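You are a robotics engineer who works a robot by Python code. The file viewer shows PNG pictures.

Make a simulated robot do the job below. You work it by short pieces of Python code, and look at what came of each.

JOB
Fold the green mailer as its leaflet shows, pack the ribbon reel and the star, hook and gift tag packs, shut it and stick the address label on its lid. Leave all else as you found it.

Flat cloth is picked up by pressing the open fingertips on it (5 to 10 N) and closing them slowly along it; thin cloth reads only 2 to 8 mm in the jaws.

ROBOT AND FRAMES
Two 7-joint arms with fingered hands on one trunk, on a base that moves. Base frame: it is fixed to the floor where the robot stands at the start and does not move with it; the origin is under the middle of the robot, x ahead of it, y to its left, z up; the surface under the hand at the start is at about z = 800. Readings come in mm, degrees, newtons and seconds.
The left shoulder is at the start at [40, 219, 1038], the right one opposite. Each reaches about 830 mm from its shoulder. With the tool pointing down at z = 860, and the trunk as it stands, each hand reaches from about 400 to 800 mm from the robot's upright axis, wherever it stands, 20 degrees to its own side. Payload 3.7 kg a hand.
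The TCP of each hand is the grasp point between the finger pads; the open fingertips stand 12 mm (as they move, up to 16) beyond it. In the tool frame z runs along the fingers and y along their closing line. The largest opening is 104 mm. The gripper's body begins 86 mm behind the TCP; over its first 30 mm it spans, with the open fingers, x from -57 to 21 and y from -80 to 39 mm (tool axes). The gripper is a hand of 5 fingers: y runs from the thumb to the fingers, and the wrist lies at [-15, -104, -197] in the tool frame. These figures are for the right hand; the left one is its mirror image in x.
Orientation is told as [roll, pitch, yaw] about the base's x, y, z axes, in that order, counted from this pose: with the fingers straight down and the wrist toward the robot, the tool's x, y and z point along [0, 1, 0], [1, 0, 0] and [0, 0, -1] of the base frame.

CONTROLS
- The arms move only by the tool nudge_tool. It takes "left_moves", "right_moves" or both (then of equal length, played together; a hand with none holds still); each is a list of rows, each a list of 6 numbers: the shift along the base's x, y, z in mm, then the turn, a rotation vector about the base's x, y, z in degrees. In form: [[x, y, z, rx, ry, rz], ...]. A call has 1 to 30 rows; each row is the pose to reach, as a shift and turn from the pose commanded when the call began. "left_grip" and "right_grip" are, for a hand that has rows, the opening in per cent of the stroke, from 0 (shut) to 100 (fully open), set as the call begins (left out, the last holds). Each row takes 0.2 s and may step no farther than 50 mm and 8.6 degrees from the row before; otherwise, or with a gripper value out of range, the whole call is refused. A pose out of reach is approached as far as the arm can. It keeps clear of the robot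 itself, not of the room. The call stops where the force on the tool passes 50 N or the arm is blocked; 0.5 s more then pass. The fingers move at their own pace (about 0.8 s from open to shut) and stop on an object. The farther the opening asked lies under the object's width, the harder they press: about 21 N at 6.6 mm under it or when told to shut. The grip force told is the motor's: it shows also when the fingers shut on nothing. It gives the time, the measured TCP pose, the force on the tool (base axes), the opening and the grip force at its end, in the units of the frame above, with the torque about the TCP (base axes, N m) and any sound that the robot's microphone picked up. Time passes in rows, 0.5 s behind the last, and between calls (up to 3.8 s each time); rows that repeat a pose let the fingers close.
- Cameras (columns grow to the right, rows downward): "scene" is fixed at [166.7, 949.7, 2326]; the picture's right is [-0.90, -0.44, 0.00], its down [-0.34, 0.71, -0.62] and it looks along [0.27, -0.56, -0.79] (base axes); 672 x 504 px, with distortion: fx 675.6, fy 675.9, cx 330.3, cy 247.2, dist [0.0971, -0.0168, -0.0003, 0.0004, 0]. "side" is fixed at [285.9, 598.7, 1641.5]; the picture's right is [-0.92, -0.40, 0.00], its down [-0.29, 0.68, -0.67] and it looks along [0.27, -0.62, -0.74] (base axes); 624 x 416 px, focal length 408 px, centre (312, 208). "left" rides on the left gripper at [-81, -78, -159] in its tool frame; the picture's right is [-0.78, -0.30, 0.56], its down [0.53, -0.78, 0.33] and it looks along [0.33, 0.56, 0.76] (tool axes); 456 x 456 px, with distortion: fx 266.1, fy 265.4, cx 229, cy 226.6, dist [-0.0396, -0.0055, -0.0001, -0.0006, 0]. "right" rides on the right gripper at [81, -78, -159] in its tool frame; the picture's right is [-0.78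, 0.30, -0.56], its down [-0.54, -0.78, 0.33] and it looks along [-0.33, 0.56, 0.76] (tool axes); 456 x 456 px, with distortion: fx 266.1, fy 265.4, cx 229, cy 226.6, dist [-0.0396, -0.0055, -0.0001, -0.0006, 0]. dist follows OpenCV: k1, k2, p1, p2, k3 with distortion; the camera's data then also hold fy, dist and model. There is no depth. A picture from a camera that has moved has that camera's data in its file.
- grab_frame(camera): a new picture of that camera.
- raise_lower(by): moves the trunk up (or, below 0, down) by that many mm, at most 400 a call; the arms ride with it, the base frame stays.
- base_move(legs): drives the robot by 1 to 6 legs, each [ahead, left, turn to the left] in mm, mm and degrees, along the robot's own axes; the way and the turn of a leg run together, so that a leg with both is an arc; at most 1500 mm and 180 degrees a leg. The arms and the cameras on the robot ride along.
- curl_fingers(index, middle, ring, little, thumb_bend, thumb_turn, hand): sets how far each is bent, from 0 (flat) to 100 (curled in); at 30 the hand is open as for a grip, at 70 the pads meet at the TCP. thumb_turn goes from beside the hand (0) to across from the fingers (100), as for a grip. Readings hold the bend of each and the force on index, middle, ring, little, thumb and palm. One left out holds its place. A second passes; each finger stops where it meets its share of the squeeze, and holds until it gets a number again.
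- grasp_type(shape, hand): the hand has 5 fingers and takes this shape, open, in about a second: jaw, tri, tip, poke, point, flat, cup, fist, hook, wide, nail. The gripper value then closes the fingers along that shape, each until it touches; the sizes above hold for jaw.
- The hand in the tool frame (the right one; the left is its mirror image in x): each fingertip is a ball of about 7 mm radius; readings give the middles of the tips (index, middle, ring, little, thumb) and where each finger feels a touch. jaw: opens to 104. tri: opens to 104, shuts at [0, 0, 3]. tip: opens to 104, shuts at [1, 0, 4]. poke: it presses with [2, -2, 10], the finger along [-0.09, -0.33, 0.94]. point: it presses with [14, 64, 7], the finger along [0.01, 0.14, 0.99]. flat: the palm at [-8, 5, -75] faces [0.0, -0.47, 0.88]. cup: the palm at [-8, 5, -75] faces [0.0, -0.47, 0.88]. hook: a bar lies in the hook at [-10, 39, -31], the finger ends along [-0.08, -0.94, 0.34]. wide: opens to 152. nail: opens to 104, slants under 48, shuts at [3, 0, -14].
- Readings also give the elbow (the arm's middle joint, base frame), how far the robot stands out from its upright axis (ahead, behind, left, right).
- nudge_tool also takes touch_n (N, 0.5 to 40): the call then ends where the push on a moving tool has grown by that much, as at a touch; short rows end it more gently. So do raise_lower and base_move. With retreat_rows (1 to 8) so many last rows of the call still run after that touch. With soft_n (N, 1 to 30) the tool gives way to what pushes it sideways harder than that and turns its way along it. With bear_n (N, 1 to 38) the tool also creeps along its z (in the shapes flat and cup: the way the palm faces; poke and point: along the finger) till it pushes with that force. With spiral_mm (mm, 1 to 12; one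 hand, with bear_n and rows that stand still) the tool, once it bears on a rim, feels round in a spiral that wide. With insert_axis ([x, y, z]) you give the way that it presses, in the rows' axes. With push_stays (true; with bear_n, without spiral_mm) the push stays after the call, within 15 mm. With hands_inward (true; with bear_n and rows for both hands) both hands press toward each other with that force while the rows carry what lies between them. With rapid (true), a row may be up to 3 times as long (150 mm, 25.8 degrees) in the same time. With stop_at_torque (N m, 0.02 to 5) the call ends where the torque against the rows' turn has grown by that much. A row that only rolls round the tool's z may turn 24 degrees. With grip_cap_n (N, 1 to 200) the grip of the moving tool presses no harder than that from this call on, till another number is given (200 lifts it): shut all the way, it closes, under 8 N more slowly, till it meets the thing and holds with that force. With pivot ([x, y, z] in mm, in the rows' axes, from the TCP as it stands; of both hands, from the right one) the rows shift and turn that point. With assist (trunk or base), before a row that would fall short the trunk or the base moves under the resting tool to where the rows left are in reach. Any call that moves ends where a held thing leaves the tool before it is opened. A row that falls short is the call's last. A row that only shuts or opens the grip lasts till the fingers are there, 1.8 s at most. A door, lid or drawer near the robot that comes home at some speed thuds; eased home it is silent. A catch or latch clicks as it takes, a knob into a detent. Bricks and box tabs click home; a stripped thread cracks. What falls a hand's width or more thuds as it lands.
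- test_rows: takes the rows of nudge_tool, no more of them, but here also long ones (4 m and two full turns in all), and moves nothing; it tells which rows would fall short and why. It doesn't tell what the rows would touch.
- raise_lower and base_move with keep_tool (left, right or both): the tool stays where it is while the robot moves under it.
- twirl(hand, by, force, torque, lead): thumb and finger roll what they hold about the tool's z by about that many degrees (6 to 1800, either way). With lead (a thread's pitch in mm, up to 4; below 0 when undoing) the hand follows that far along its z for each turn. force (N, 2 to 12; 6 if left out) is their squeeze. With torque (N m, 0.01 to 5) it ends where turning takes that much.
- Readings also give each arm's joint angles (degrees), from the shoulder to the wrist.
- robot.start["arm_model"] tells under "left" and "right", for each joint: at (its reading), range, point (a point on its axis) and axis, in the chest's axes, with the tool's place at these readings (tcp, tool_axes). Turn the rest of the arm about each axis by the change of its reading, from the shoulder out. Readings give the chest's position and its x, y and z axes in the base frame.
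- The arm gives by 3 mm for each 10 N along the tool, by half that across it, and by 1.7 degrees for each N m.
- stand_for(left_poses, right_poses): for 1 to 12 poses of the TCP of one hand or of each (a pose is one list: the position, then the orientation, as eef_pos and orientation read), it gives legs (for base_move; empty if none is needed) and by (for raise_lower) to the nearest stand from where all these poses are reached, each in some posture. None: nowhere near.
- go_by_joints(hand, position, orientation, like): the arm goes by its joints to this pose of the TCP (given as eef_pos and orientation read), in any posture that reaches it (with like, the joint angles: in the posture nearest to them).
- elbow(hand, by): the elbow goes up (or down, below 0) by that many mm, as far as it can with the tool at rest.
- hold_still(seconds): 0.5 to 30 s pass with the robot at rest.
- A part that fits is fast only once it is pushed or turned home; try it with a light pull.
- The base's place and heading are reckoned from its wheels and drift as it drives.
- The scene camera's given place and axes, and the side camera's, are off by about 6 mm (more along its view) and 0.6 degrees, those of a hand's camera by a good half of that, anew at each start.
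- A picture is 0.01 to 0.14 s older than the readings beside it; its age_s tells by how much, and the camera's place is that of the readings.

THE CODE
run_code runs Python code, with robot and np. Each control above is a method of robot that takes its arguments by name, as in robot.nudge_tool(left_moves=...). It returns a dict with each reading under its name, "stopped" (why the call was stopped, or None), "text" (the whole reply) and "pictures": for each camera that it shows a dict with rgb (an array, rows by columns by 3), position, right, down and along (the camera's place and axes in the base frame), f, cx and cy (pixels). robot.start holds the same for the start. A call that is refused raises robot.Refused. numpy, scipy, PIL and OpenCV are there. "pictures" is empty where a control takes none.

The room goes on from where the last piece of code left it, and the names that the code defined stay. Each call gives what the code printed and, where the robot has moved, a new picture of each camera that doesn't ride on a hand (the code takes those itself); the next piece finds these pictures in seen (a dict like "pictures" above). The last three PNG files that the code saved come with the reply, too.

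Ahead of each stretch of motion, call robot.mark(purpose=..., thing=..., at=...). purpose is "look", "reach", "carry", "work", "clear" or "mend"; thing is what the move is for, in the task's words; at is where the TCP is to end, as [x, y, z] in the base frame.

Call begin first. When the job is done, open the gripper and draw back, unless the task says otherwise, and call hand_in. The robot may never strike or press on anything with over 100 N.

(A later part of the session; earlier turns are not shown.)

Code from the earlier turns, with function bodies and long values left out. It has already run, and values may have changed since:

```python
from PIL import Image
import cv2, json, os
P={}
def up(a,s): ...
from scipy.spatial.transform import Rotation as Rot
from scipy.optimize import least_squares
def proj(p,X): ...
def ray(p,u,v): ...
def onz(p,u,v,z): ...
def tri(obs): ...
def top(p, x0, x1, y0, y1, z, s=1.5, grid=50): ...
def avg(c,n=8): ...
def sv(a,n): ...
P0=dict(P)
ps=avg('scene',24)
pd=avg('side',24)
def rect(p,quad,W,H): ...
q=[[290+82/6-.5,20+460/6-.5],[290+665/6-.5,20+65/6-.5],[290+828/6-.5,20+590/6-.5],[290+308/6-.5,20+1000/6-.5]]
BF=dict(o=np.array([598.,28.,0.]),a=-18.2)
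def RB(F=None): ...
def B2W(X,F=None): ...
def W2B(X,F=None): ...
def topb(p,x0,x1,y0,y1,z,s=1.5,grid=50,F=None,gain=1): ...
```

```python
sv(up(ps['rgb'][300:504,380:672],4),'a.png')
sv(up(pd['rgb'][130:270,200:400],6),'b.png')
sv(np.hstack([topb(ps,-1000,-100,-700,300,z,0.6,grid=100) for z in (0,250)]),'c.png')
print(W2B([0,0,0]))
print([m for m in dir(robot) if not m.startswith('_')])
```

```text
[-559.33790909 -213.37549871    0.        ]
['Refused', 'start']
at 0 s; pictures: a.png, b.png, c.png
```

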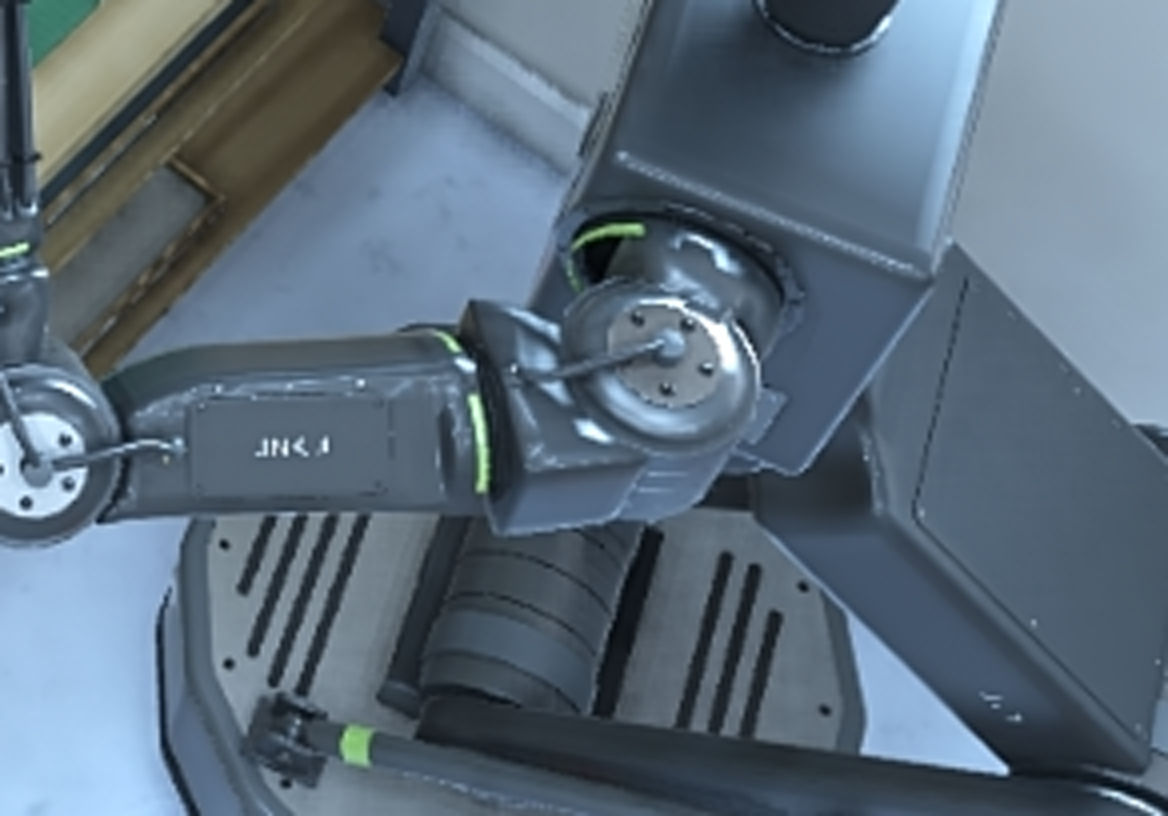

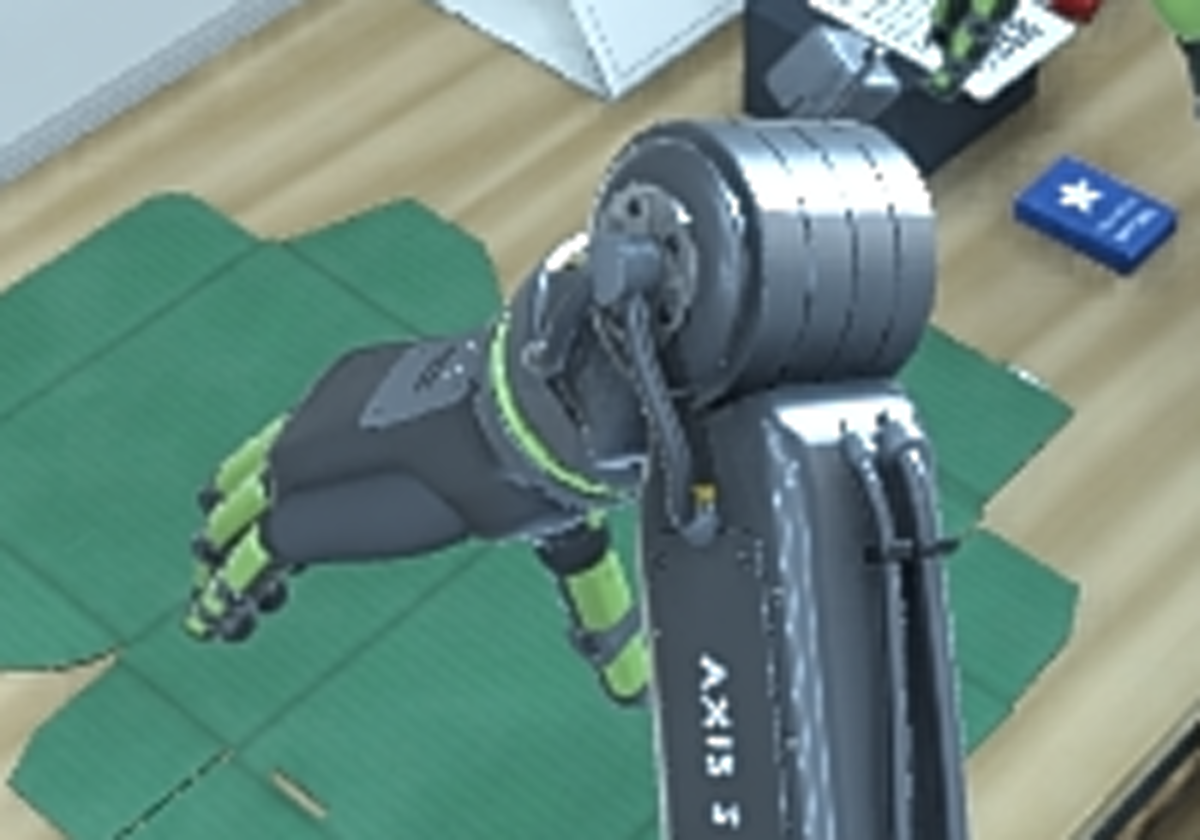

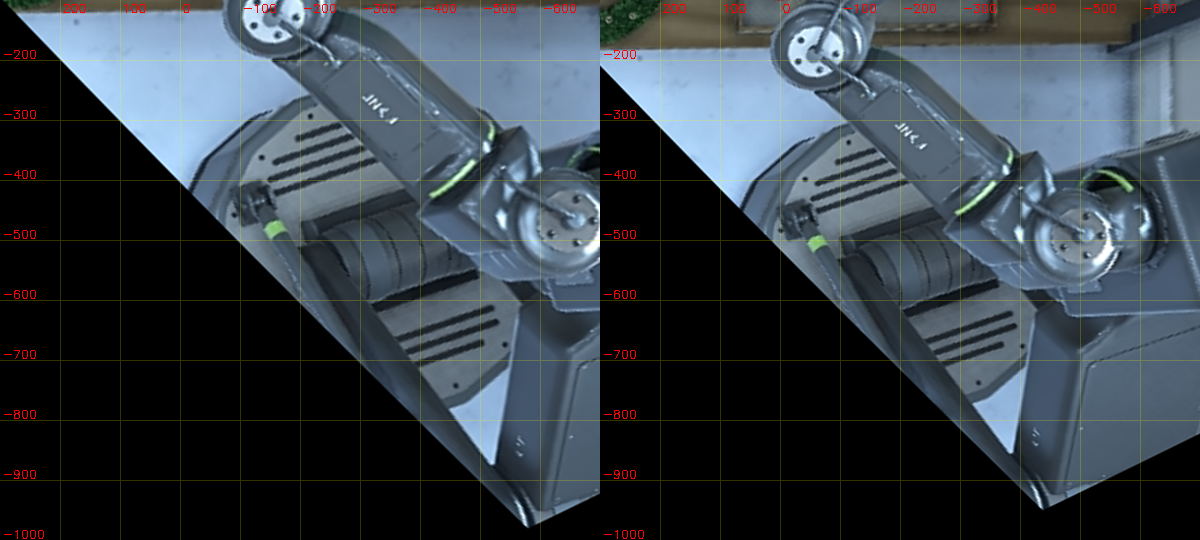

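```python
from scipy.ndimage import map_coordinates, gaussian_filter1d
def corr(p,c):
    q=dict(p); A=np.stack([p['right'],p['down'],p['along']],1)
    U,S,Vt=np.linalg.svd(A);A=U@Vt
    A2=A@Rot.from_rotvec(np.radians(c[3:6])).as_matrix()
    q['position']=p['position']+A@np.array(c[:3]); q['right'],q['down'],q['along']=A2.T
    return q
names=['D2','W2','Uf','Ee','Ei','Ed','Et','Ut','Ul','Uk','Wl','Ew','Ia','Ib','Sl']
d0=dict(D2=78,W2=120.5,Uf=155,Ee=192,Ei=281,Ed=177,Et=105,Ut=379,Ul=155,Uk=307,Wl=110,Ew=119,Ia=75,Ib=72,Sl=114.5)
def segs(d):
    S=[]
    for s in (1,-1):
        S+=[('e',(-d['Uf'],s*25),(-d['Uf'],s*112)),('e',(-132,s*d['Ee']),(-90,s*d['Ee'])),('e',(90,s*d['Ee']),(130,s*d['Ee'])),
            ('e',(-22,s*d['Ei']),(22,s*d['Ei'])),('e',(228,s*d['Ed']),(270,s*d['Ed'])),('e',(315,s*d['Et']),(355,s*d['Et'])),
            ('e',(d['Ut'],s*5),(d['Ut'],s*75)),('e',(d['Ia'],s*215),(d['Ib'],s*275)),('e',(-d['Ia'],s*215),(-d['Ib'],s*275)),
            ('c',(d['D2'],s*5),(d['D2'],s*110)),('c',(-d['D2'],s*5),(-d['D2'],s*110)),('c',(d['Ul'],s*5),(d['Ul'],s*100)),('c',(d['Uk'],s*5),(d['Uk'],s*100)),
            ('c',(170,s*d['Wl']),(290,s*d['Wl'])),('c',(88,s*d['Ew']),(145,s*d['Ew'])),('c',(-88,s*d['Ew']),(-145,s*d['Ew'])),('c',(-18,s*d['W2']),(18,s*d['W2']))]
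    return S
def greenness(rgb):
    a=rgb.astype(float); return (a[...,1]-a[...,0])
def measure(p,S,F,z,rng=4,n=8):
    G=greenness(p['rgb']); L=p['rgb'].astype(float).mean(-1); Rr=p['rgb'][...,0].astype(float); out=[]
    H,Wd=G.shape
    for i,(k,a,b) in enumerate(S):
        for t in np.linspace(0,1,n):
            X=np.array(a)*(1-t)+np.array(b)*t; X2=X+(np.array(b)-np.array(a))*.01
            uv=proj(p,B2W([*X,z],F));uv2=proj(p,B2W([*X2,z],F))
            if not(6<uv[0]<Wd-6 and 6<uv[1]<H-6): continue
            tg=(uv2-uv)/np.linalg.norm(uv2-uv);nr=np.array([-tg[1],tg[0]])
            ss=np.arange(-rng-2,rng+2.01,.1)
            def prof(I): return np.mean([map_coordinates(I,[(uv[1]+ss*nr[1]+j*tg[1]),(uv[0]+ss*nr[0]+j*tg[0])],order=1) for j in (-1.5,-.5,.5,1.5)],0)
            g=prof(G)
            if k=='e':
                lo,hi=sorted([g[:10].mean(),g[-10:].mean()])
                if hi<35 or lo>15: continue
                r=prof(Rr)
                if max(r[:10].mean(),r[-10:].mean())<115: continue
                dd=np.abs(gaussian_filter1d(r,6,order=1)); j=20+np.argmax(dd[20:-20])
            else:
                if g.min()<28: continue
                dd=gaussian_filter1d(prof(L),7,order=2); j=20+np.argmax(dd[20:-20])
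                if dd[j]<.012: continue
            out.append((i,t,uv+ss[j]*nr,nr))
    return out
cams=['left','right','scene','side']
C={c:np.zeros(6) for c in cams}
C['scene'][:]=0
def unpack(x):
    F=dict(o=np.array([x[0],x[1],0]),a=x[2]); d=dict(zip(names,x[4:4+len(names)]))
    cc={c:x[4+len(names)+6*i:][:6] for i,c in enumerate(cams)}
    return F,x[3],d,cc
x=np.r_[598,28,-18.2,802,[d0[k] for k in names],np.zeros(24)]
# start values for the fixed cameras from a coarse search
for ci,c in enumerate(cams):
    best=None
    for du in range(-24,25,4):
        for dv in range(-16,17,4):
            F=dict(o=B2W([du,dv,0]),a=-18.2); m=len(measure(P0[c],[s for s in segs(d0) if s[0]=='e'],F,802,rng=1,n=4))
            if best is None or m>best[0]: best=(m,du,dv)
    print(c,best)
    A=np.stack([P0[c]['right'],P0[c]['down'],P0[c]['along']],1)
    x[4+len(names)+6*ci:][:3]=-A.T@(RB()@np.array([best[1],best[2],0]))
for it in range(4):
    F,z,d,cc=unpack(x)
    M={c:measure(corr(P0[c],cc[c]),segs(d),F,z,rng=4 if it<2 else 2) for c in cams}
    def res(x):
        F,z,d,cc=unpack(x);S=segs(d);r=[]
        for c in cams:
            q=corr(P0[c],cc[c])
            X=np.array([[*(np.array(S[i][1])*(1-t)+np.array(S[i][2])*t),z] for i,t,uv,nr in M[c]])
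            e=((proj(q,B2W(X,F))-np.array([m[2] for m in M[c]]))*np.array([m[3] for m in M[c]])).sum(1)
            r+=list(e/.5)
            s=(2,.2) if c in('left','right') else (4,.35)
            r+=list(cc[c][:3]/s[0])+list(cc[c][3:]/s[1])
        r+=[(z-802)/3]
        return np.array(r)
    so=least_squares(res,x,loss='soft_l1',f_scale=2);x=so.x
    print({c:len(M[c]) for c in cams},np.sqrt(np.mean(so.fun**2)))
F,z,d,cc=unpack(x);print(F,z,{k:round(v,1) for k,v in d.items()});print({c:np.round(v,2) for c,v in cc.items()})
```

```text
left (42, -4, 0)
right (43, 0, 0)
scene (65, 16, -4)
side (57, -12, -8)
{'left': 179, 'right': 194, 'scene': 223, 'side': 182} 0.4958392473749284
{'left': 179, 'right': 196, 'scene': 223, 'side': 184} 0.5103994797388356
{'left': 179, 'right': 198, 'scene': 229, 'side': 189} 0.3928871882835939
{'left': 179, 'right': 198, 'scene': 229, 'side': 189} 0.3928662349237924
{'o': array([595.84238535,  30.18030372,   0.        ]), 'a': np.float64(-17.914562029102246)} 801.0803442816982 {'D2': np.float64(77.9), 'W2': np.float64(120.8), 'Uf': np.float64(155.5), 'Ee': np.float64(192.0), 'Ei': np.float64(281.0), 'Ed': np.float64(178.3), 'Et': np.float64(105.7), 'Ut': np.float64(378.7), 'Ul': np.float64(155.3), 'Uk': np.float64(307.5), 'Wl': np.float64(110.1), 'Ew': np.float64(117.8), 'Ia': np.float64(75.3), 'Ib': np.float64(73.0), 'Sl': np.float64(46735.3)}
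{'left': array([ 1.34, -1.6 ,  2.42, -0.19,  0.03, -0.12]), 'right': array([ 0.43,  0.43, -7.65, -0.13,  0.04, -0.08]), 'scene': array([ 0.73, -0.51,  0.23, -0.47,  0.29,  0.22]), 'side': array([-2.48,  3.37,  0.59,  0.18, -0.4 ,  0.01])}
at 0 s; pictures: none, as the robot has not moved
```

```python
BF=dict(o=F['o'].copy(),a=float(F['a'])); CC={c:np.array(v) for c,v in cc.items()}; DIM=d
R0=np.array([[0,1,0],[1,0,0],[0,0,-1.]]).T
def ori2R(o): return Rot.from_euler('xyz',o,degrees=True).as_matrix()@R0
def R2ori(R): return Rot.from_matrix(R@R0.T).as_euler('xyz',degrees=True)
S0=robot.start
def pose(r,h): return np.array(r[h+'_eef_pos'],float),ori2R(r[h+'_orientation'])
p_,R_=pose(S0,'right')
q=corr(P0['right'],CC['right'])
# picture of the hand's own y-z plane
def toolplane(q,p_,R_,x,s=5):
    ys=np.arange(-90,100,1/s); zs=np.arange(-130,25,1/s)
    Y,Z=np.meshgrid(ys,zs); X=np.stack([np.full_like(Y,x),Y,Z],-1)@R_.T+p_
    uv=proj(q,X).astype(np.float32); im=cv2.remap(q['rgb'],uv[...,0],uv[...,1],cv2.INTER_CUBIC)
    im=(255*(im/255.)**.7).astype(np.uint8)
    for y in range(-80,100,20): cv2.line(im,(int((y+90)*s),0),(int((y+90)*s),im.shape[0]),(255,255,0),1); cv2.putText(im,str(y),(int((y+90)*s),12),0,.45,(255,0,0),1)
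    for z in range(-120,25,20): cv2.line(im,(0,int((z+130)*s)),(im.shape[1],int((z+130)*s)),(255,255,0),1); cv2.putText(im,str(z),(0,int((z+130)*s)),0,.45,(255,0,0),1)
    return im
sv(toolplane(P0['right'],p_,R_,3),'a.png')
im=np.hstack([up(P0['right']['rgb'][310:385,170:255],7),up(P0['right']['rgb'][170:245,220:305],7)])
sv((255*(im/255.)**.7).astype(np.uint8),'b.png')
tips=np.array(S0['right_fingertips'])@R_.T+p_
print(proj(P0['right'],tips),proj(q,tips))
```

```text
[[240.39577824 211.87759116]
 [255.49793437 222.21920253]
 [272.66740643 231.50516022]
 [300.02161119 235.8046981 ]
 [195.7523317  360.17239692]] [[239.3894538  211.2716475 ]
 [254.01596441 221.30233923]
 [270.64249779 230.32030599]
 [297.00025464 234.48578092]
 [196.27107089 352.77488268]]
at 0 s; pictures: a.png, b.png
```

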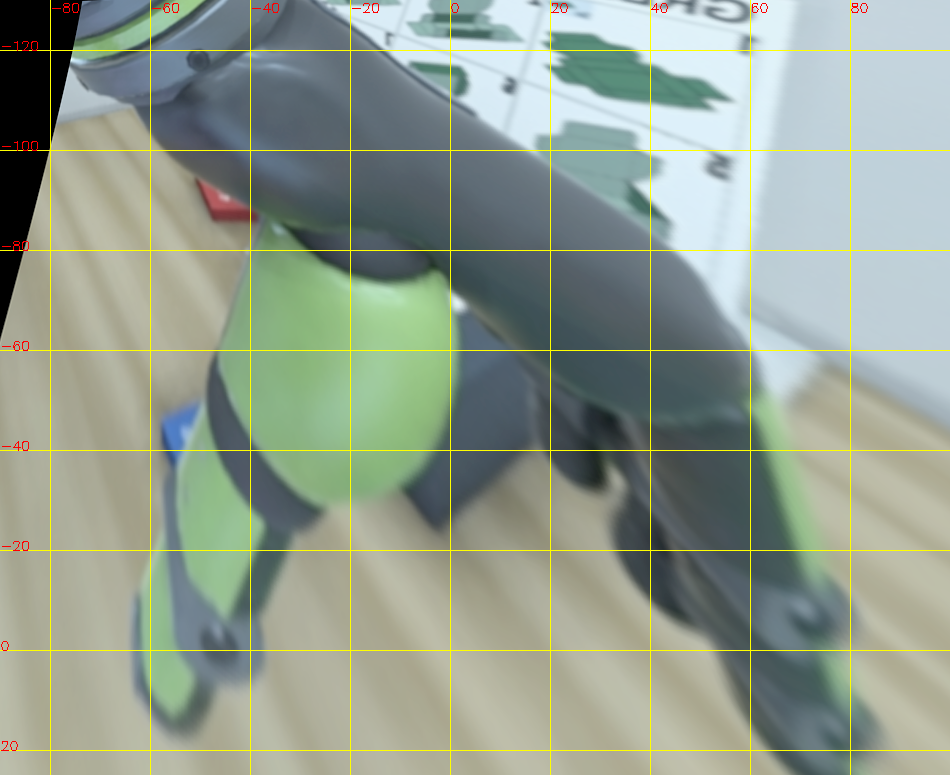

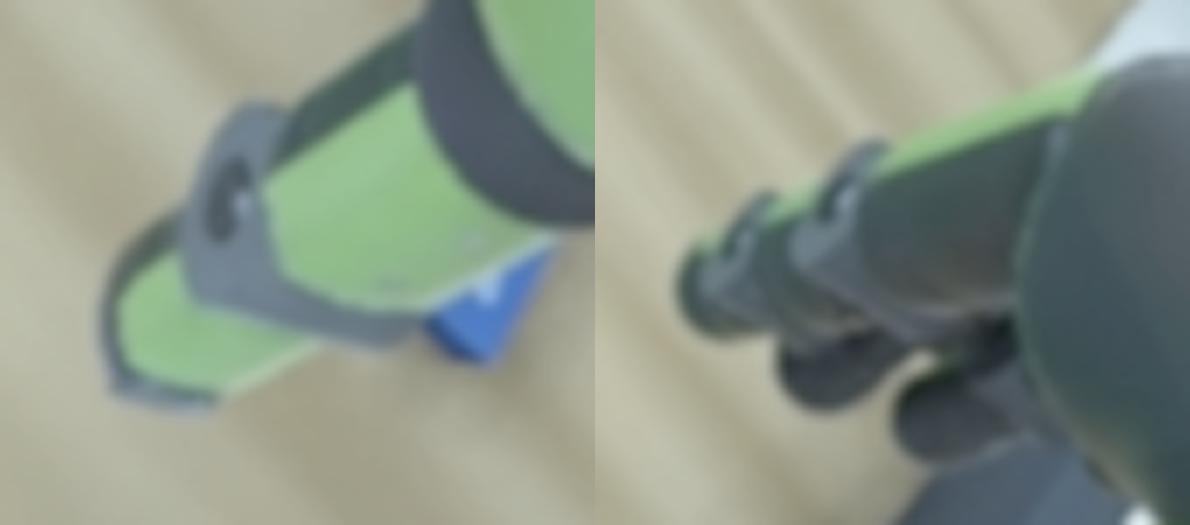

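```python
AM=robot.start['arm_model']
def fk(h,q):
    m=AM[h]; R=np.eye(3); t=np.zeros(3); pts=[];axs=[]
    for i in range(7):
        a=np.array(m['axis'][i]);a=a/np.linalg.norm(a);p=np.array(m['point'][i])
        pts.append(R@p+t);axs.append(R@a)
        Ri=Rot.from_rotvec(a*np.radians(q[i]-m['at'][i])).as_matrix()
        t=t+R@(p-Ri@p); R=R@Ri
    return R@np.array(m['tcp'])+t,R@np.array(m['tool_axes']).T,np.array(pts),np.array(axs)
def ik(h,p,R,q0,w=.02,nit=60):
    lo,hi=np.array(AM[h]['range']).T; q=np.clip(np.array(q0,float),lo+2,hi-2); mid=(lo+hi)/2;hw=(hi-lo)/2
    for it in range(nit):
        pp,RR,pts,axs=fk(h,q)
        e=np.r_[(p-pp)/200,Rot.from_matrix(R@RR.T).as_rotvec()]
        J=np.vstack([np.cross(axs,pp-pts).T/200,axs.T])
        Jp=J.T@np.linalg.inv(J@J.T+2e-3*np.eye(6))
        g=-((q-mid)/hw)**5*(.3 if it<nit-15 else 0)
        dq=Jp@e+(np.eye(7)-np.linalg.pinv(J)@J)@g
        dq*=min(1,.4/max(1e-9,np.abs(dq).max()))
        q=np.clip(q+np.degrees(dq),lo+1,hi-1)
    pp,RR,pts,axs=fk(h,q)
    return q,np.linalg.norm(p-pp),np.degrees(Rot.from_matrix(R@RR.T).magnitude()),pts
def Rz(a): return Rot.from_euler('z',a,degrees=True).as_matrix()
def Rx(a): return Rot.from_euler('x',a,degrees=True).as_matrix()
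def Ry(a): return Rot.from_euler('y',a,degrees=True).as_matrix()
def HR(yaw=0,pitch=0,roll=0):
    # box-frame orientation; pitch>0: fingers point forward (away from the wrist); roll about the hand's forward axis
    return Rz(yaw)@Ry(-pitch)@Rx(roll)@R0
Q0={h:np.array(S0[h+'_joint angles']) for h in('left','right')}
keys={'front nail':('right',[-140,-40,15],HR(0,20)),'front nail y40':('right',[-145,-40,15],HR(40,20)),'front top':('right',[10,-40,60],HR(0,0)),
 'lid far':('right',[280,-130,5],HR(-19,0)),'lid side':('right',[230,-165,15],HR(70,20)),'lid up':('right',[-30,-130,200],HR(0,0)),
 'side':('right',[0,-265,15],HR(90,20)),'roll':('right',[0,-110,40],HR(90,0)),'ear':('right',[60,-170,40],HR(45,40)),
 'hold':('left',[0,20,10],HR(-70,20)),'holdL0':('left',[0,20,10],HR(-30,20))}
for su in(-540,-480):
  for cz in(1038,1130,1200):
    s=''
    for k,(h,p,R) in keys.items():
        q,e,ea,pts=ik(h,np.array([p[0]-su-3,p[1],p[2]+800-cz]),R,Q0[h])
        lo,hi=np.array(AM[h]['range']).T
        s+=f"{k}:{e:.0f}/{np.minimum(q-lo,hi-q).min():.0f}(el z{pts[3][2]+cz-800:.0f}) "
    print(su,cz,s)
```

```text
-540 1038 front nail:0/7(el z341) front nail y40:0/6(el z129) front top:0/43(el z299) lid far:90/24(el z214) lid side:157/1(el z216) lid up:0/34(el z358) side:71/1(el z188) roll:42/1(el z155) ear:0/28(el z232) hold:0/52(el z83) holdL0:0/35(el z88) 
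-540 1130 front nail:0/7(el z356) front nail y40:6/1(el z120) front top:0/36(el z334) lid far:105/1(el z243) lid side:178/6(el z236) lid up:0/33(el z401) side:75/1(el z247) roll:48/1(el z215) ear:0/26(el z259) hold:0/50(el z137) holdL0:0/42(el z130) 
-540 1200 front nail:1/1(el z376) front nail y40:8/1(el z135) front top:0/28(el z360) lid far:137/1(el z275) lid side:162/1(el z293) lid up:0/31(el z429) side:82/1(el z269) roll:54/1(el z264) ear:0/22(el z288) hold:0/46(el z182) holdL0:0/50(el z174) 
-480 1038 front nail:11/1(el z376) front nail y40:50/1(el z115) front top:0/34(el z311) lid far:18/1(el z214) lid side:119/1(el z212) lid up:0/26(el z365) side:56/1(el z76) roll:35/1(el z128) ear:0/27(el z209) hold:0/40(el z78) holdL0:0/22(el z84) 
-480 1130 front nail:0/6(el z366) front nail y40:22/1(el z68) front top:0/33(el z339) lid far:34/1(el z255) lid side:198/1(el z304) lid up:0/20(el z407) side:67/1(el z163) roll:40/1(el z198) ear:0/21(el z237) hold:0/47(el z137) holdL0:0/29(el z119) 
-480 1200 front nail:1/1(el z359) front nail y40:20/1(el z117) front top:0/23(el z360) lid far:60/1(el z285) lid side:130/1(el z308) lid up:0/18(el z430) side:79/1(el z266) roll:45/1(el z249) ear:0/17(el z268) hold:0/55(el z186) holdL0:0/38(el z162)
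at 0 s; pictures: none, as the robot has not moved
```

```python
Qf=np.array([88.5,48.1,-54.1,118.9,70.3,-105.9,60.1])
print(fk('right',Qf)[0],fk('right',Q0['right'])[0],Rot.from_matrix(fk('right',Qf)[1]@fk('right',Q0['right'])[1].T).magnitude())
for h in('left','right'):
    pts=np.array(AM[h]['point']);print(np.linalg.norm(pts[3]-pts[1]),np.linalg.norm(pts[5]-pts[3]))
for su in(-540,-490):
  for cz in(1038,1130):
    print(su,cz)
    for k,(h,p,R) in keys.items():
        q,e,ea,pts=ik(h,np.array([p[0]-su-3,p[1],p[2]+800-cz]),R,Qf if h=='right' else Q0[h])
        lo,hi=np.array(AM[h]['range']).T
        print(f"   {k}:{e:.0f}/{np.minimum(q-lo,hi-q).min():.0f} el z{pts[3][2]+cz-800:.0f}",q.round())
```

```text
[ 448.54174732 -192.91459594  -35.90092154] [ 448.47824234 -193.06521435  -35.86215664] 0.00018129850995744732
317.88324900818543 293.4194267597154
317.8390158555114 293.5083133405253
-540 1038
   front nail:0/7 el z189 [  81.   24. -100.  137.   20. -108.  107.]
   front nail y40:0/6 el z105 [ 52.  48. -68. 138.  27. -62.  49.]
   front top:0/34 el z251 [ 92.  24. -90.  96.  57. -81.  75.]
   lid far:82/24 el z201 [ 83.   3. -88.  26.  55. -57.  52.]
   lid side:91/24 el z168 [ 74.  16. -46.  26. 102. -71. -77.]
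   lid up:0/31 el z343 [114.  39. -90. 105.  78. -84.  66.]
   side:0/22 el z135 [ 61.  42. -43.  54. 115. -93. -83.]
   roll:0/35 el z178 [ 76.  32. -65.  73. 102. -80. -53.]
   ear:0/52 el z80 [ 41.  48. -39.  92.  96. -29. -37.]
   hold:0/52 el z83 [ 54.  29. -49.  89.  84. -57. -31.]
   holdL0:0/35 el z88 [ 55.  32. -62. 109.  29. -60.  42.]
-540 1130
   front nail:0/16 el z47 [ 19.  20. -61. 128. -24. -92.  59.]
   front nail y40:0/14 el z148 [ 36.  46. -69. 130.  12. -51.  47.]
   front top:0/36 el z258 [ 75.  23. -85.  95.  41. -79.  74.]
   lid far:95/1 el z248 [ 75.  -7. -95.   3.  66. -44.  44.]
   lid side:105/1 el z256 [ 74.   8. -45.   3. 107. -70. -96.]
   lid up:0/33 el z373 [ 99.  41. -89. 111.  64. -82.  72.]
   side:0/24 el z192 [ 55.  36. -40.  44. 109. -91. -94.]
   roll:0/40 el z220 [ 65.  30. -63.  70.  96. -75. -59.]
   ear:0/55 el z242 [ 65.  53. -92.  83.  27.  15.  46.]
   hold:0/50 el z137 [ 46.  27. -50.  81.  84. -50. -43.]
   holdL0:0/42 el z130 [ 43.  29. -62. 102.  19. -50.  40.]
-490 1038
   front nail:3/1 el z257 [  95.   14. -114.  143.   31. -111.  129.]
   front nail y40:35/1 el z98 [ 49.  49. -70. 143.  21. -68.  54.]
   front top:0/32 el z269 [ 96.  26. -94. 108.  58. -83.  85.]
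   lid far:25/1 el z218 [ 85.  -9. -78.   3.  54. -55.  38.]
   lid side:38/1 el z209 [ 82.  10. -41.   3. 100. -76. -89.]
   lid up:0/28 el z354 [118.  43. -91. 116.  81. -86.  73.]
   side:0/26 el z120 [ 52.  51. -38.  73. 117. -89. -76.]
   roll:0/38 el z173 [ 73.  39. -65.  89. 102. -77. -44.]
   ear:0/39 el z212 [  81.   65. -101.  105.   41.    5.   39.]
   hold:0/42 el z79 [ 51.  35. -51. 102.  80. -54. -22.]
   holdL0:0/24 el z84 [ 53.  35. -64. 120.  25. -66.  48.]
-490 1130
   front nail:0/10 el z18 [  0.  13. -54. 134. -37. -87.  46.]
   front nail y40:0/6 el z140 [ 30.  48. -71. 138.   4. -55.  50.]
   front top:0/32 el z268 [ 77.  26. -89. 107.  41. -83.  83.]
   lid far:40/1 el z259 [ 76.  -8. -88.   3.  60. -46.  43.]
   lid side:57/1 el z255 [ 73.   9. -42.   3. 104. -72. -96.]
   lid up:0/22 el z386 [103.  45. -92. 122.  66. -84.  79.]
   side:0/28 el z174 [ 43.  45. -37.  65. 113. -87. -87.]
   roll:0/44 el z215 [ 62.  37. -64.  86.  95. -71. -51.]
   ear:0/49 el z235 [ 57.  59. -84.  95.  32.  10.  36.]
   hold:0/49 el z136 [ 42.  33. -54.  95.  80. -46. -34.]
   holdL0:0/31 el z121 [ 39.  33. -63. 113.  13. -55.  45.]
at 0 s; pictures: none, as the robot has not moved
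```

```python
def ikb(h,p,R,st,q0):
    u,v,hd,cz=st; Rc=Rz(hd); c=np.array([u,v,cz-800])+Rc@np.array([3,0,0])
    q,e,ea,pts=ik(h,Rc.T@(np.array(p,float)-c),Rc.T@R,q0)
    lo,hi=np.array(AM[h]['range']).T
    return q,e,np.minimum(q-lo,hi-q).min(),pts@Rc.T+c
keys={'fn':('right',[-140,-30,15],HR(0,10)),'fn20':('right',[-140,-10,15],HR(20,15)),'ftop':('right',[10,-40,60],HR(0,0)),
 'lidfar':('right',[270,-150,10],HR(-10,10)),'lidup':('right',[-60,-130,190],HR(0,0)),
 'side':('right',[0,-265,15],HR(90,20)),'roll':('right',[0,-110,40],HR(90,0)),'ear':('right',[80,-180,40],HR(70,45)),
 'Lside':('left',[0,265,15],HR(-90,20)),'Lroll':('left',[0,110,40],HR(-90,0)),'Lear':('left',[80,180,40],HR(-70,45)),
 'hold':('left',[0,20,10],HR(-80,20)),'hook':('right',[0,-390,10],HR(90,0)),'star':('right',[170,-530,10],HR(90,0))}
for st in [(-505,0,8,1038),(-505,0,8,1100),(-505,20,8,1070),(-505,0,0,1070),(-505,0,14,1070)]:
    s=''
    for k,(h,p,R) in keys.items():
        q,e,m,pts=ikb(h,p,R,st,Qf if h=='right' else Q0[h])
        s+=f"{k}:{e:.0f}/{m:.0f}(z{pts[3][2]:.0f}) "
    print(st,s)
```

```text
(-505, 0, 8, 1038) fn:0/1(z282) fn20:22/1(z165) ftop:0/30(z265) lidfar:0/45(z170) lidup:0/18(z341) side:0/27(z122) roll:0/39(z173) ear:0/40(z26) Lside:0/22(z131) Lroll:0/35(z176) Lear:0/37(z58) hold:0/42(z84) hook:0/23(z191) star:132/1(z263) 
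(-505, 0, 8, 1100) fn:0/4(z207) fn20:0/2(z98) ftop:0/30(z269) lidfar:0/41(z204) lidup:0/13(z366) side:0/29(z158) roll:0/43(z203) ear:0/39(z71) Lside:0/24(z167) Lroll:0/38(z202) Lear:0/36(z109) hold:0/41(z118) hook:0/27(z224) star:133/2(z294) 
(-505, 20, 8, 1070) fn:5/1(z238) fn20:24/1(z118) ftop:0/30(z263) lidfar:0/45(z185) lidup:0/14(z343) side:0/26(z146) roll:0/40(z190) ear:0/37(z53) Lside:0/25(z144) Lroll:0/38(z189) Lear:0/39(z78) hold:0/39(z103) hook:0/23(z211) star:144/1(z284) 
(-505, 0, 0, 1070) fn:0/8(z249) fn20:0/5(z125) ftop:0/33(z266) lidfar:0/19(z212) lidup:0/22(z365) side:0/26(z142) roll:0/39(z188) ear:0/39(z62) Lside:0/26(z140) Lroll:0/38(z184) Lear:0/38(z61) hold:0/52(z95) hook:0/23(z205) star:144/1(z275) 
(-505, 0, 14, 1070) fn:12/1(z257) fn20:34/1(z115) ftop:0/26(z267) lidfar:0/55(z181) lidup:0/11(z342) side:0/32(z157) roll:0/43(z193) ear:0/40(z42) Lside:0/21(z162) Lroll:0/36(z195) Lear:0/32(z109) hold:0/34(z111) hook:0/29(z229) star:131/2(z238)
at 0 s; pictures: none, as the robot has not moved
```

```python
LOG=[]
last=S0
def show(r,hs=('left','right')):
    print('t',r['t'],'stopped:',r['stopped'])
    for h in hs:
        p,R=pose(r,h); Rb=RB().T@R
        e=Rot.from_matrix(Rb@R0.T).as_euler('xyz',degrees=True)
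        print(f" {h[0]}: p",np.round(W2B(p)-[0,0,ZT],1),'ypr',np.round([e[2],-e[1],e[0]],1),'F',np.round(np.array(r[h+'_ft_force'])@RB(),1),'T',np.round(np.array(r[h+'_ft_torque'])@RB(),2),r[h+'_shape'],'w',r[h+'_gripper_width'],'ff',r[h+'_finger forces'],'q',np.round(r[h+'_joint angles']).astype(int).tolist())
    for l in r['text'].split('\n'):
        k=l.split(':')[0]
        if not(k.startswith('left_') or k.startswith('right_') or k in('t','stands out','chest axes','chest position','robot x, y, heading','trunk travel left (down, up)')) and l.strip(): print('  |',l[:400])
def keep(r,hs=('left','right'),quiet=False):
    global last
    last=r; LOG.append({k:v for k,v in r.items() if k!='pictures'})
    if not quiet: show(r,hs)
    return r
ZT=800.
tgt=B2W([-505,0,0]); turn=BF['a']+0.2
dsp=tgt[:2]-np.array([0.4,-0.1]); th=np.radians(turn)
body=(Rz(-turn/2+0.2)[:2,:2]@dsp)*(th/2)/np.sin(th/2)
print(tgt,body,turn)
robot.mark(purpose='reach',thing='green mailer',at=B2W([-50,0,1000]).tolist())
r=keep(robot.base_move(legs=[[float(body[0]),float(body[1]),float(turn)]]))
print(r['robot x, y, heading'],r['chest position'])
r=keep(robot.raise_lower(by=55))
print(r['robot x, y, heading'],r['chest position'],r['chest axes'])
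P1={c:avg(c,4) for c in cams}
sv(up(P1['left']['rgb'],2),'l.png');sv(up(P1['right']['rgb'],2),'r.png')
```

```text
[115.32667566 185.51752637   0.        ] [ 84.61005283 202.19949978] -17.714562029102247
t 2.1 stopped: None
 l: p [ 41.8 192.2 254.3] ypr [-0.4 -0.1  0. ] F [ 0.2  0.9 -0.3] T [-0.06  0.   -0.03] jaw w 103.5 ff [0.0, 0.0, 0.1, 0.0, 0.0, 0.1] q [90, 33, -46, 92, 58, -109, 41]
 r: p [ -53.1 -194.   198.1] ypr [-0.4 -0.2 -0. ] F [-0.1  0.1  0.4] T [-0.01 -0.01 -0.01] jaw w 103.8 ff [0.0, 0.0, 0.0, 0.1, 0.0, 0.0] q [88, 48, -54, 119, -110, 106, -120]
[115.9, 185.6, -18.3] [117.6, 187.6, 1037.5]
t 3.4 stopped: None
 l: p [ 41.5 190.6 309.4] ypr [-0.4 -0.1  0. ] F [ 0.5  0.2 -0.2] T [-0.02  0.    0.  ] jaw w 103.5 ff [0.0, 0.0, 0.1, 0.0, 0.1, 0.0] q [90, 33, -46, 92, 58, -109, 42]
 r: p [ -53.3 -192.3  253.3] ypr [-0.3 -0.2 -0. ] F [ 0.7 -0.2 -0.3] T [-0.01 -0.    0.01] jaw w 103.8 ff [0.0, 0.0, 0.0, 0.0, 0.0, 0.1] q [88, 48, -54, 119, -110, 106, -120]
[115.9, 185.6, -18.3] [119.0, 185.7, 1092.2] [[0.9495, -0.3139, -0.0022], [0.3139, 0.9495, 0.0002], [0.0021, -0.0009, 1.0]]
at 3 s; pictures: scene, side, l.png, r.png
```

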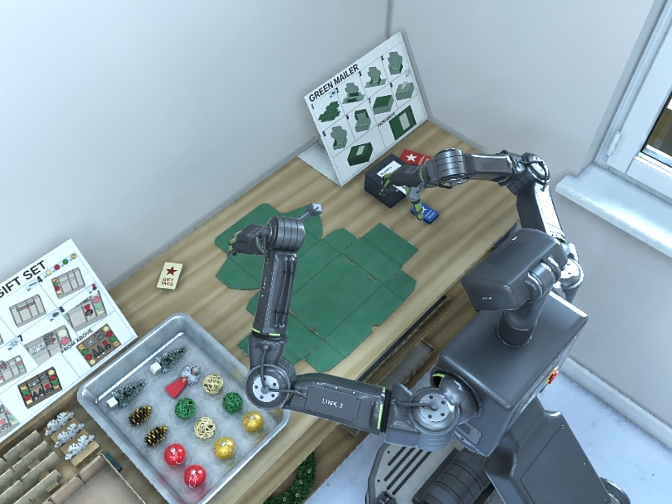

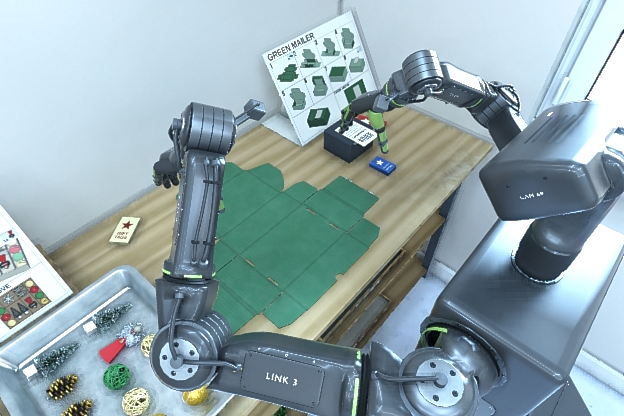

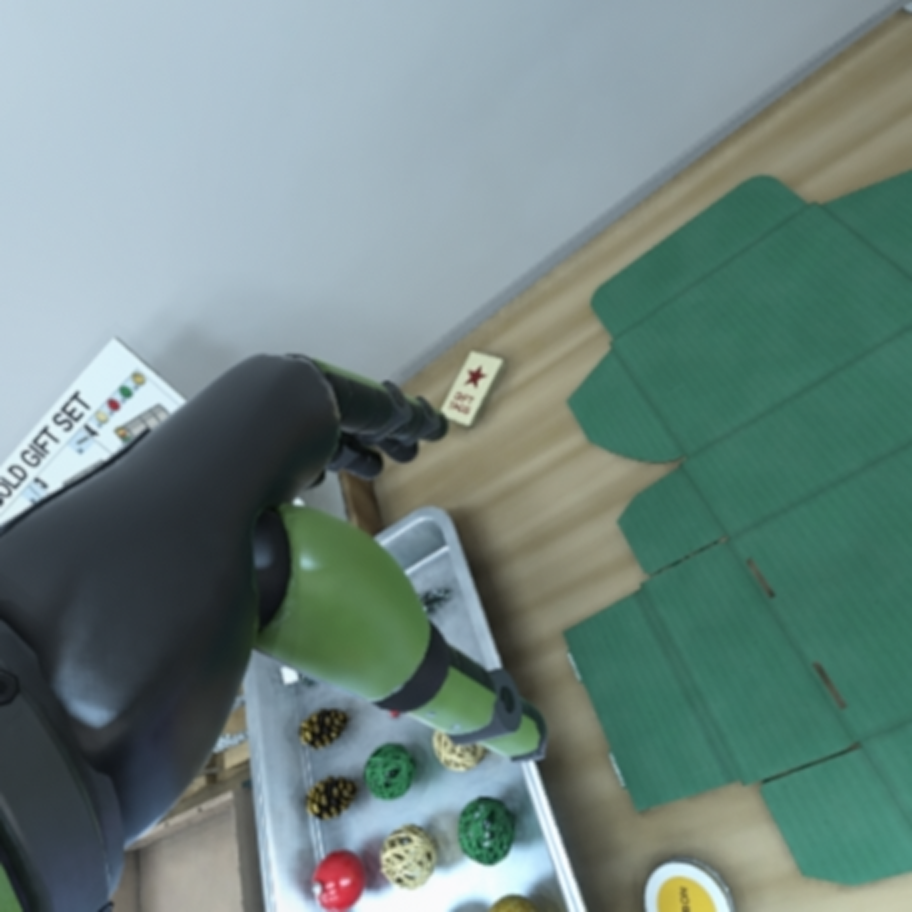

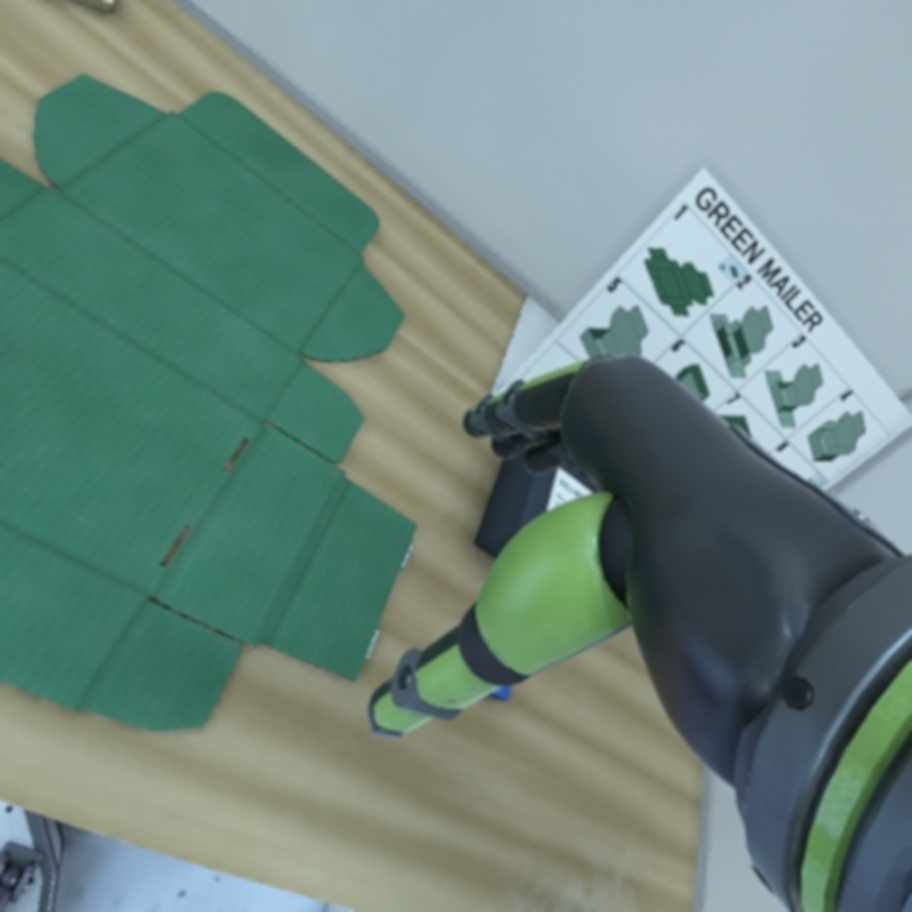

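```python
names=[n for n in names if n!='Sl']
views=[('left',P0['left'],0),('right',P0['right'],0),('scene',P0['scene'],1),('side',P0['side'],1)]+[(c,P1[c],1) for c in cams]
def unp(x):
    Fs=[dict(o=np.array([x[3*i],x[3*i+1],0]),a=x[3*i+2]) for i in(0,1)]
    n=len(names); d=dict(zip(names,x[7:7+n])); cc={c:x[7+n+6*i:][:6] for i,c in enumerate(cams)}
    return Fs,x[6],d,cc
x=np.r_[[*BF['o'][:2],BF['a']]*2,801,[DIM[k] for k in names],np.concatenate([CC[c] for c in cams])]
for it in range(4):
    Fs,z,d,cc=unp(x)
    M=[measure(corr(p,cc[c]),segs(d),Fs[k],z,rng=4 if it<2 else 2) for c,p,k in views]
    def res(x):
        Fs,z,d,cc=unp(x);S=segs(d);r=[]
        for (c,p,k),m_ in zip(views,M):
            q=corr(p,cc[c])
            X=np.array([[*(np.array(S[i][1])*(1-t)+np.array(S[i][2])*t),z] for i,t,uv,nr in m_])
            r+=list(((proj(q,B2W(X,Fs[k]))-np.array([m[2] for m in m_]))*np.array([m[3] for m in m_])).sum(1)/.8)
        for c in cams:
            s=(np.array([2,2,4]),.25) if c in('left','right') else (np.array([4,4,8]),.45)
            r+=list(cc[c][:3]/s[0])+list(cc[c][3:]/s[1])
        r+=[(z-802)/5]+list((x[:3]-x[3:6])/[3,3,.4])
        return np.array(r)
    so=least_squares(res,x,loss='soft_l1',f_scale=2);x=so.x
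print([len(m) for m in M],np.sqrt(np.mean(so.fun**2))*.8)
Fs,z,d,cc=unp(x);print(Fs,z,{k:round(float(v),1) for k,v in d.items()});print({c:np.round(v,2) for c,v in cc.items()})
BF=dict(o=Fs[1]['o'].copy(),a=float(Fs[1]['a'])); CC={c:np.array(v) for c,v in cc.items()}; DIM=d
def cp(p,c): return corr(p,CC[c])
sv(topb(cp(P1['right'],'right'),-170,170,-300,-60,z,4,grid=10,gain=2),'a.png')
sv(up(P1['side']['rgb'][160:340,200:400],6),'b.png')
```

```text
[179, 198, 229, 188, 155, 187, 195, 192] 0.2129429500907329
[{'o': array([594.42668099,  31.1202011 ,   0.        ]), 'a': np.float64(-17.812926787264505)}, {'o': array([594.15838486,  30.91395401,   0.        ]), 'a': np.float64(-18.021758796887035)}] 801.9572865779368 {'D2': 77.8, 'W2': 120.8, 'Uf': 155.3, 'Ee': 191.9, 'Ei': 281.1, 'Ed': 178.0, 'Et': 105.4, 'Ut': 378.2, 'Ul': 155.0, 'Uk': 307.1, 'Wl': 110.0, 'Ew': 117.8, 'Ia': 75.2, 'Ib': 72.9}
{'left': array([ 1.67, -0.44,  1.38, -0.25, -0.12, -0.17]), 'right': array([  0.64,  -0.19, -10.35,  -0.21,   0.  ,  -0.25]), 'scene': array([-1.15,  0.38,  0.13, -0.46,  0.4 ,  0.29]), 'side': array([-3.66,  3.74, -0.19,  0.17, -0.27,  0.06])}
at 3 s; pictures: a.png, b.png
```

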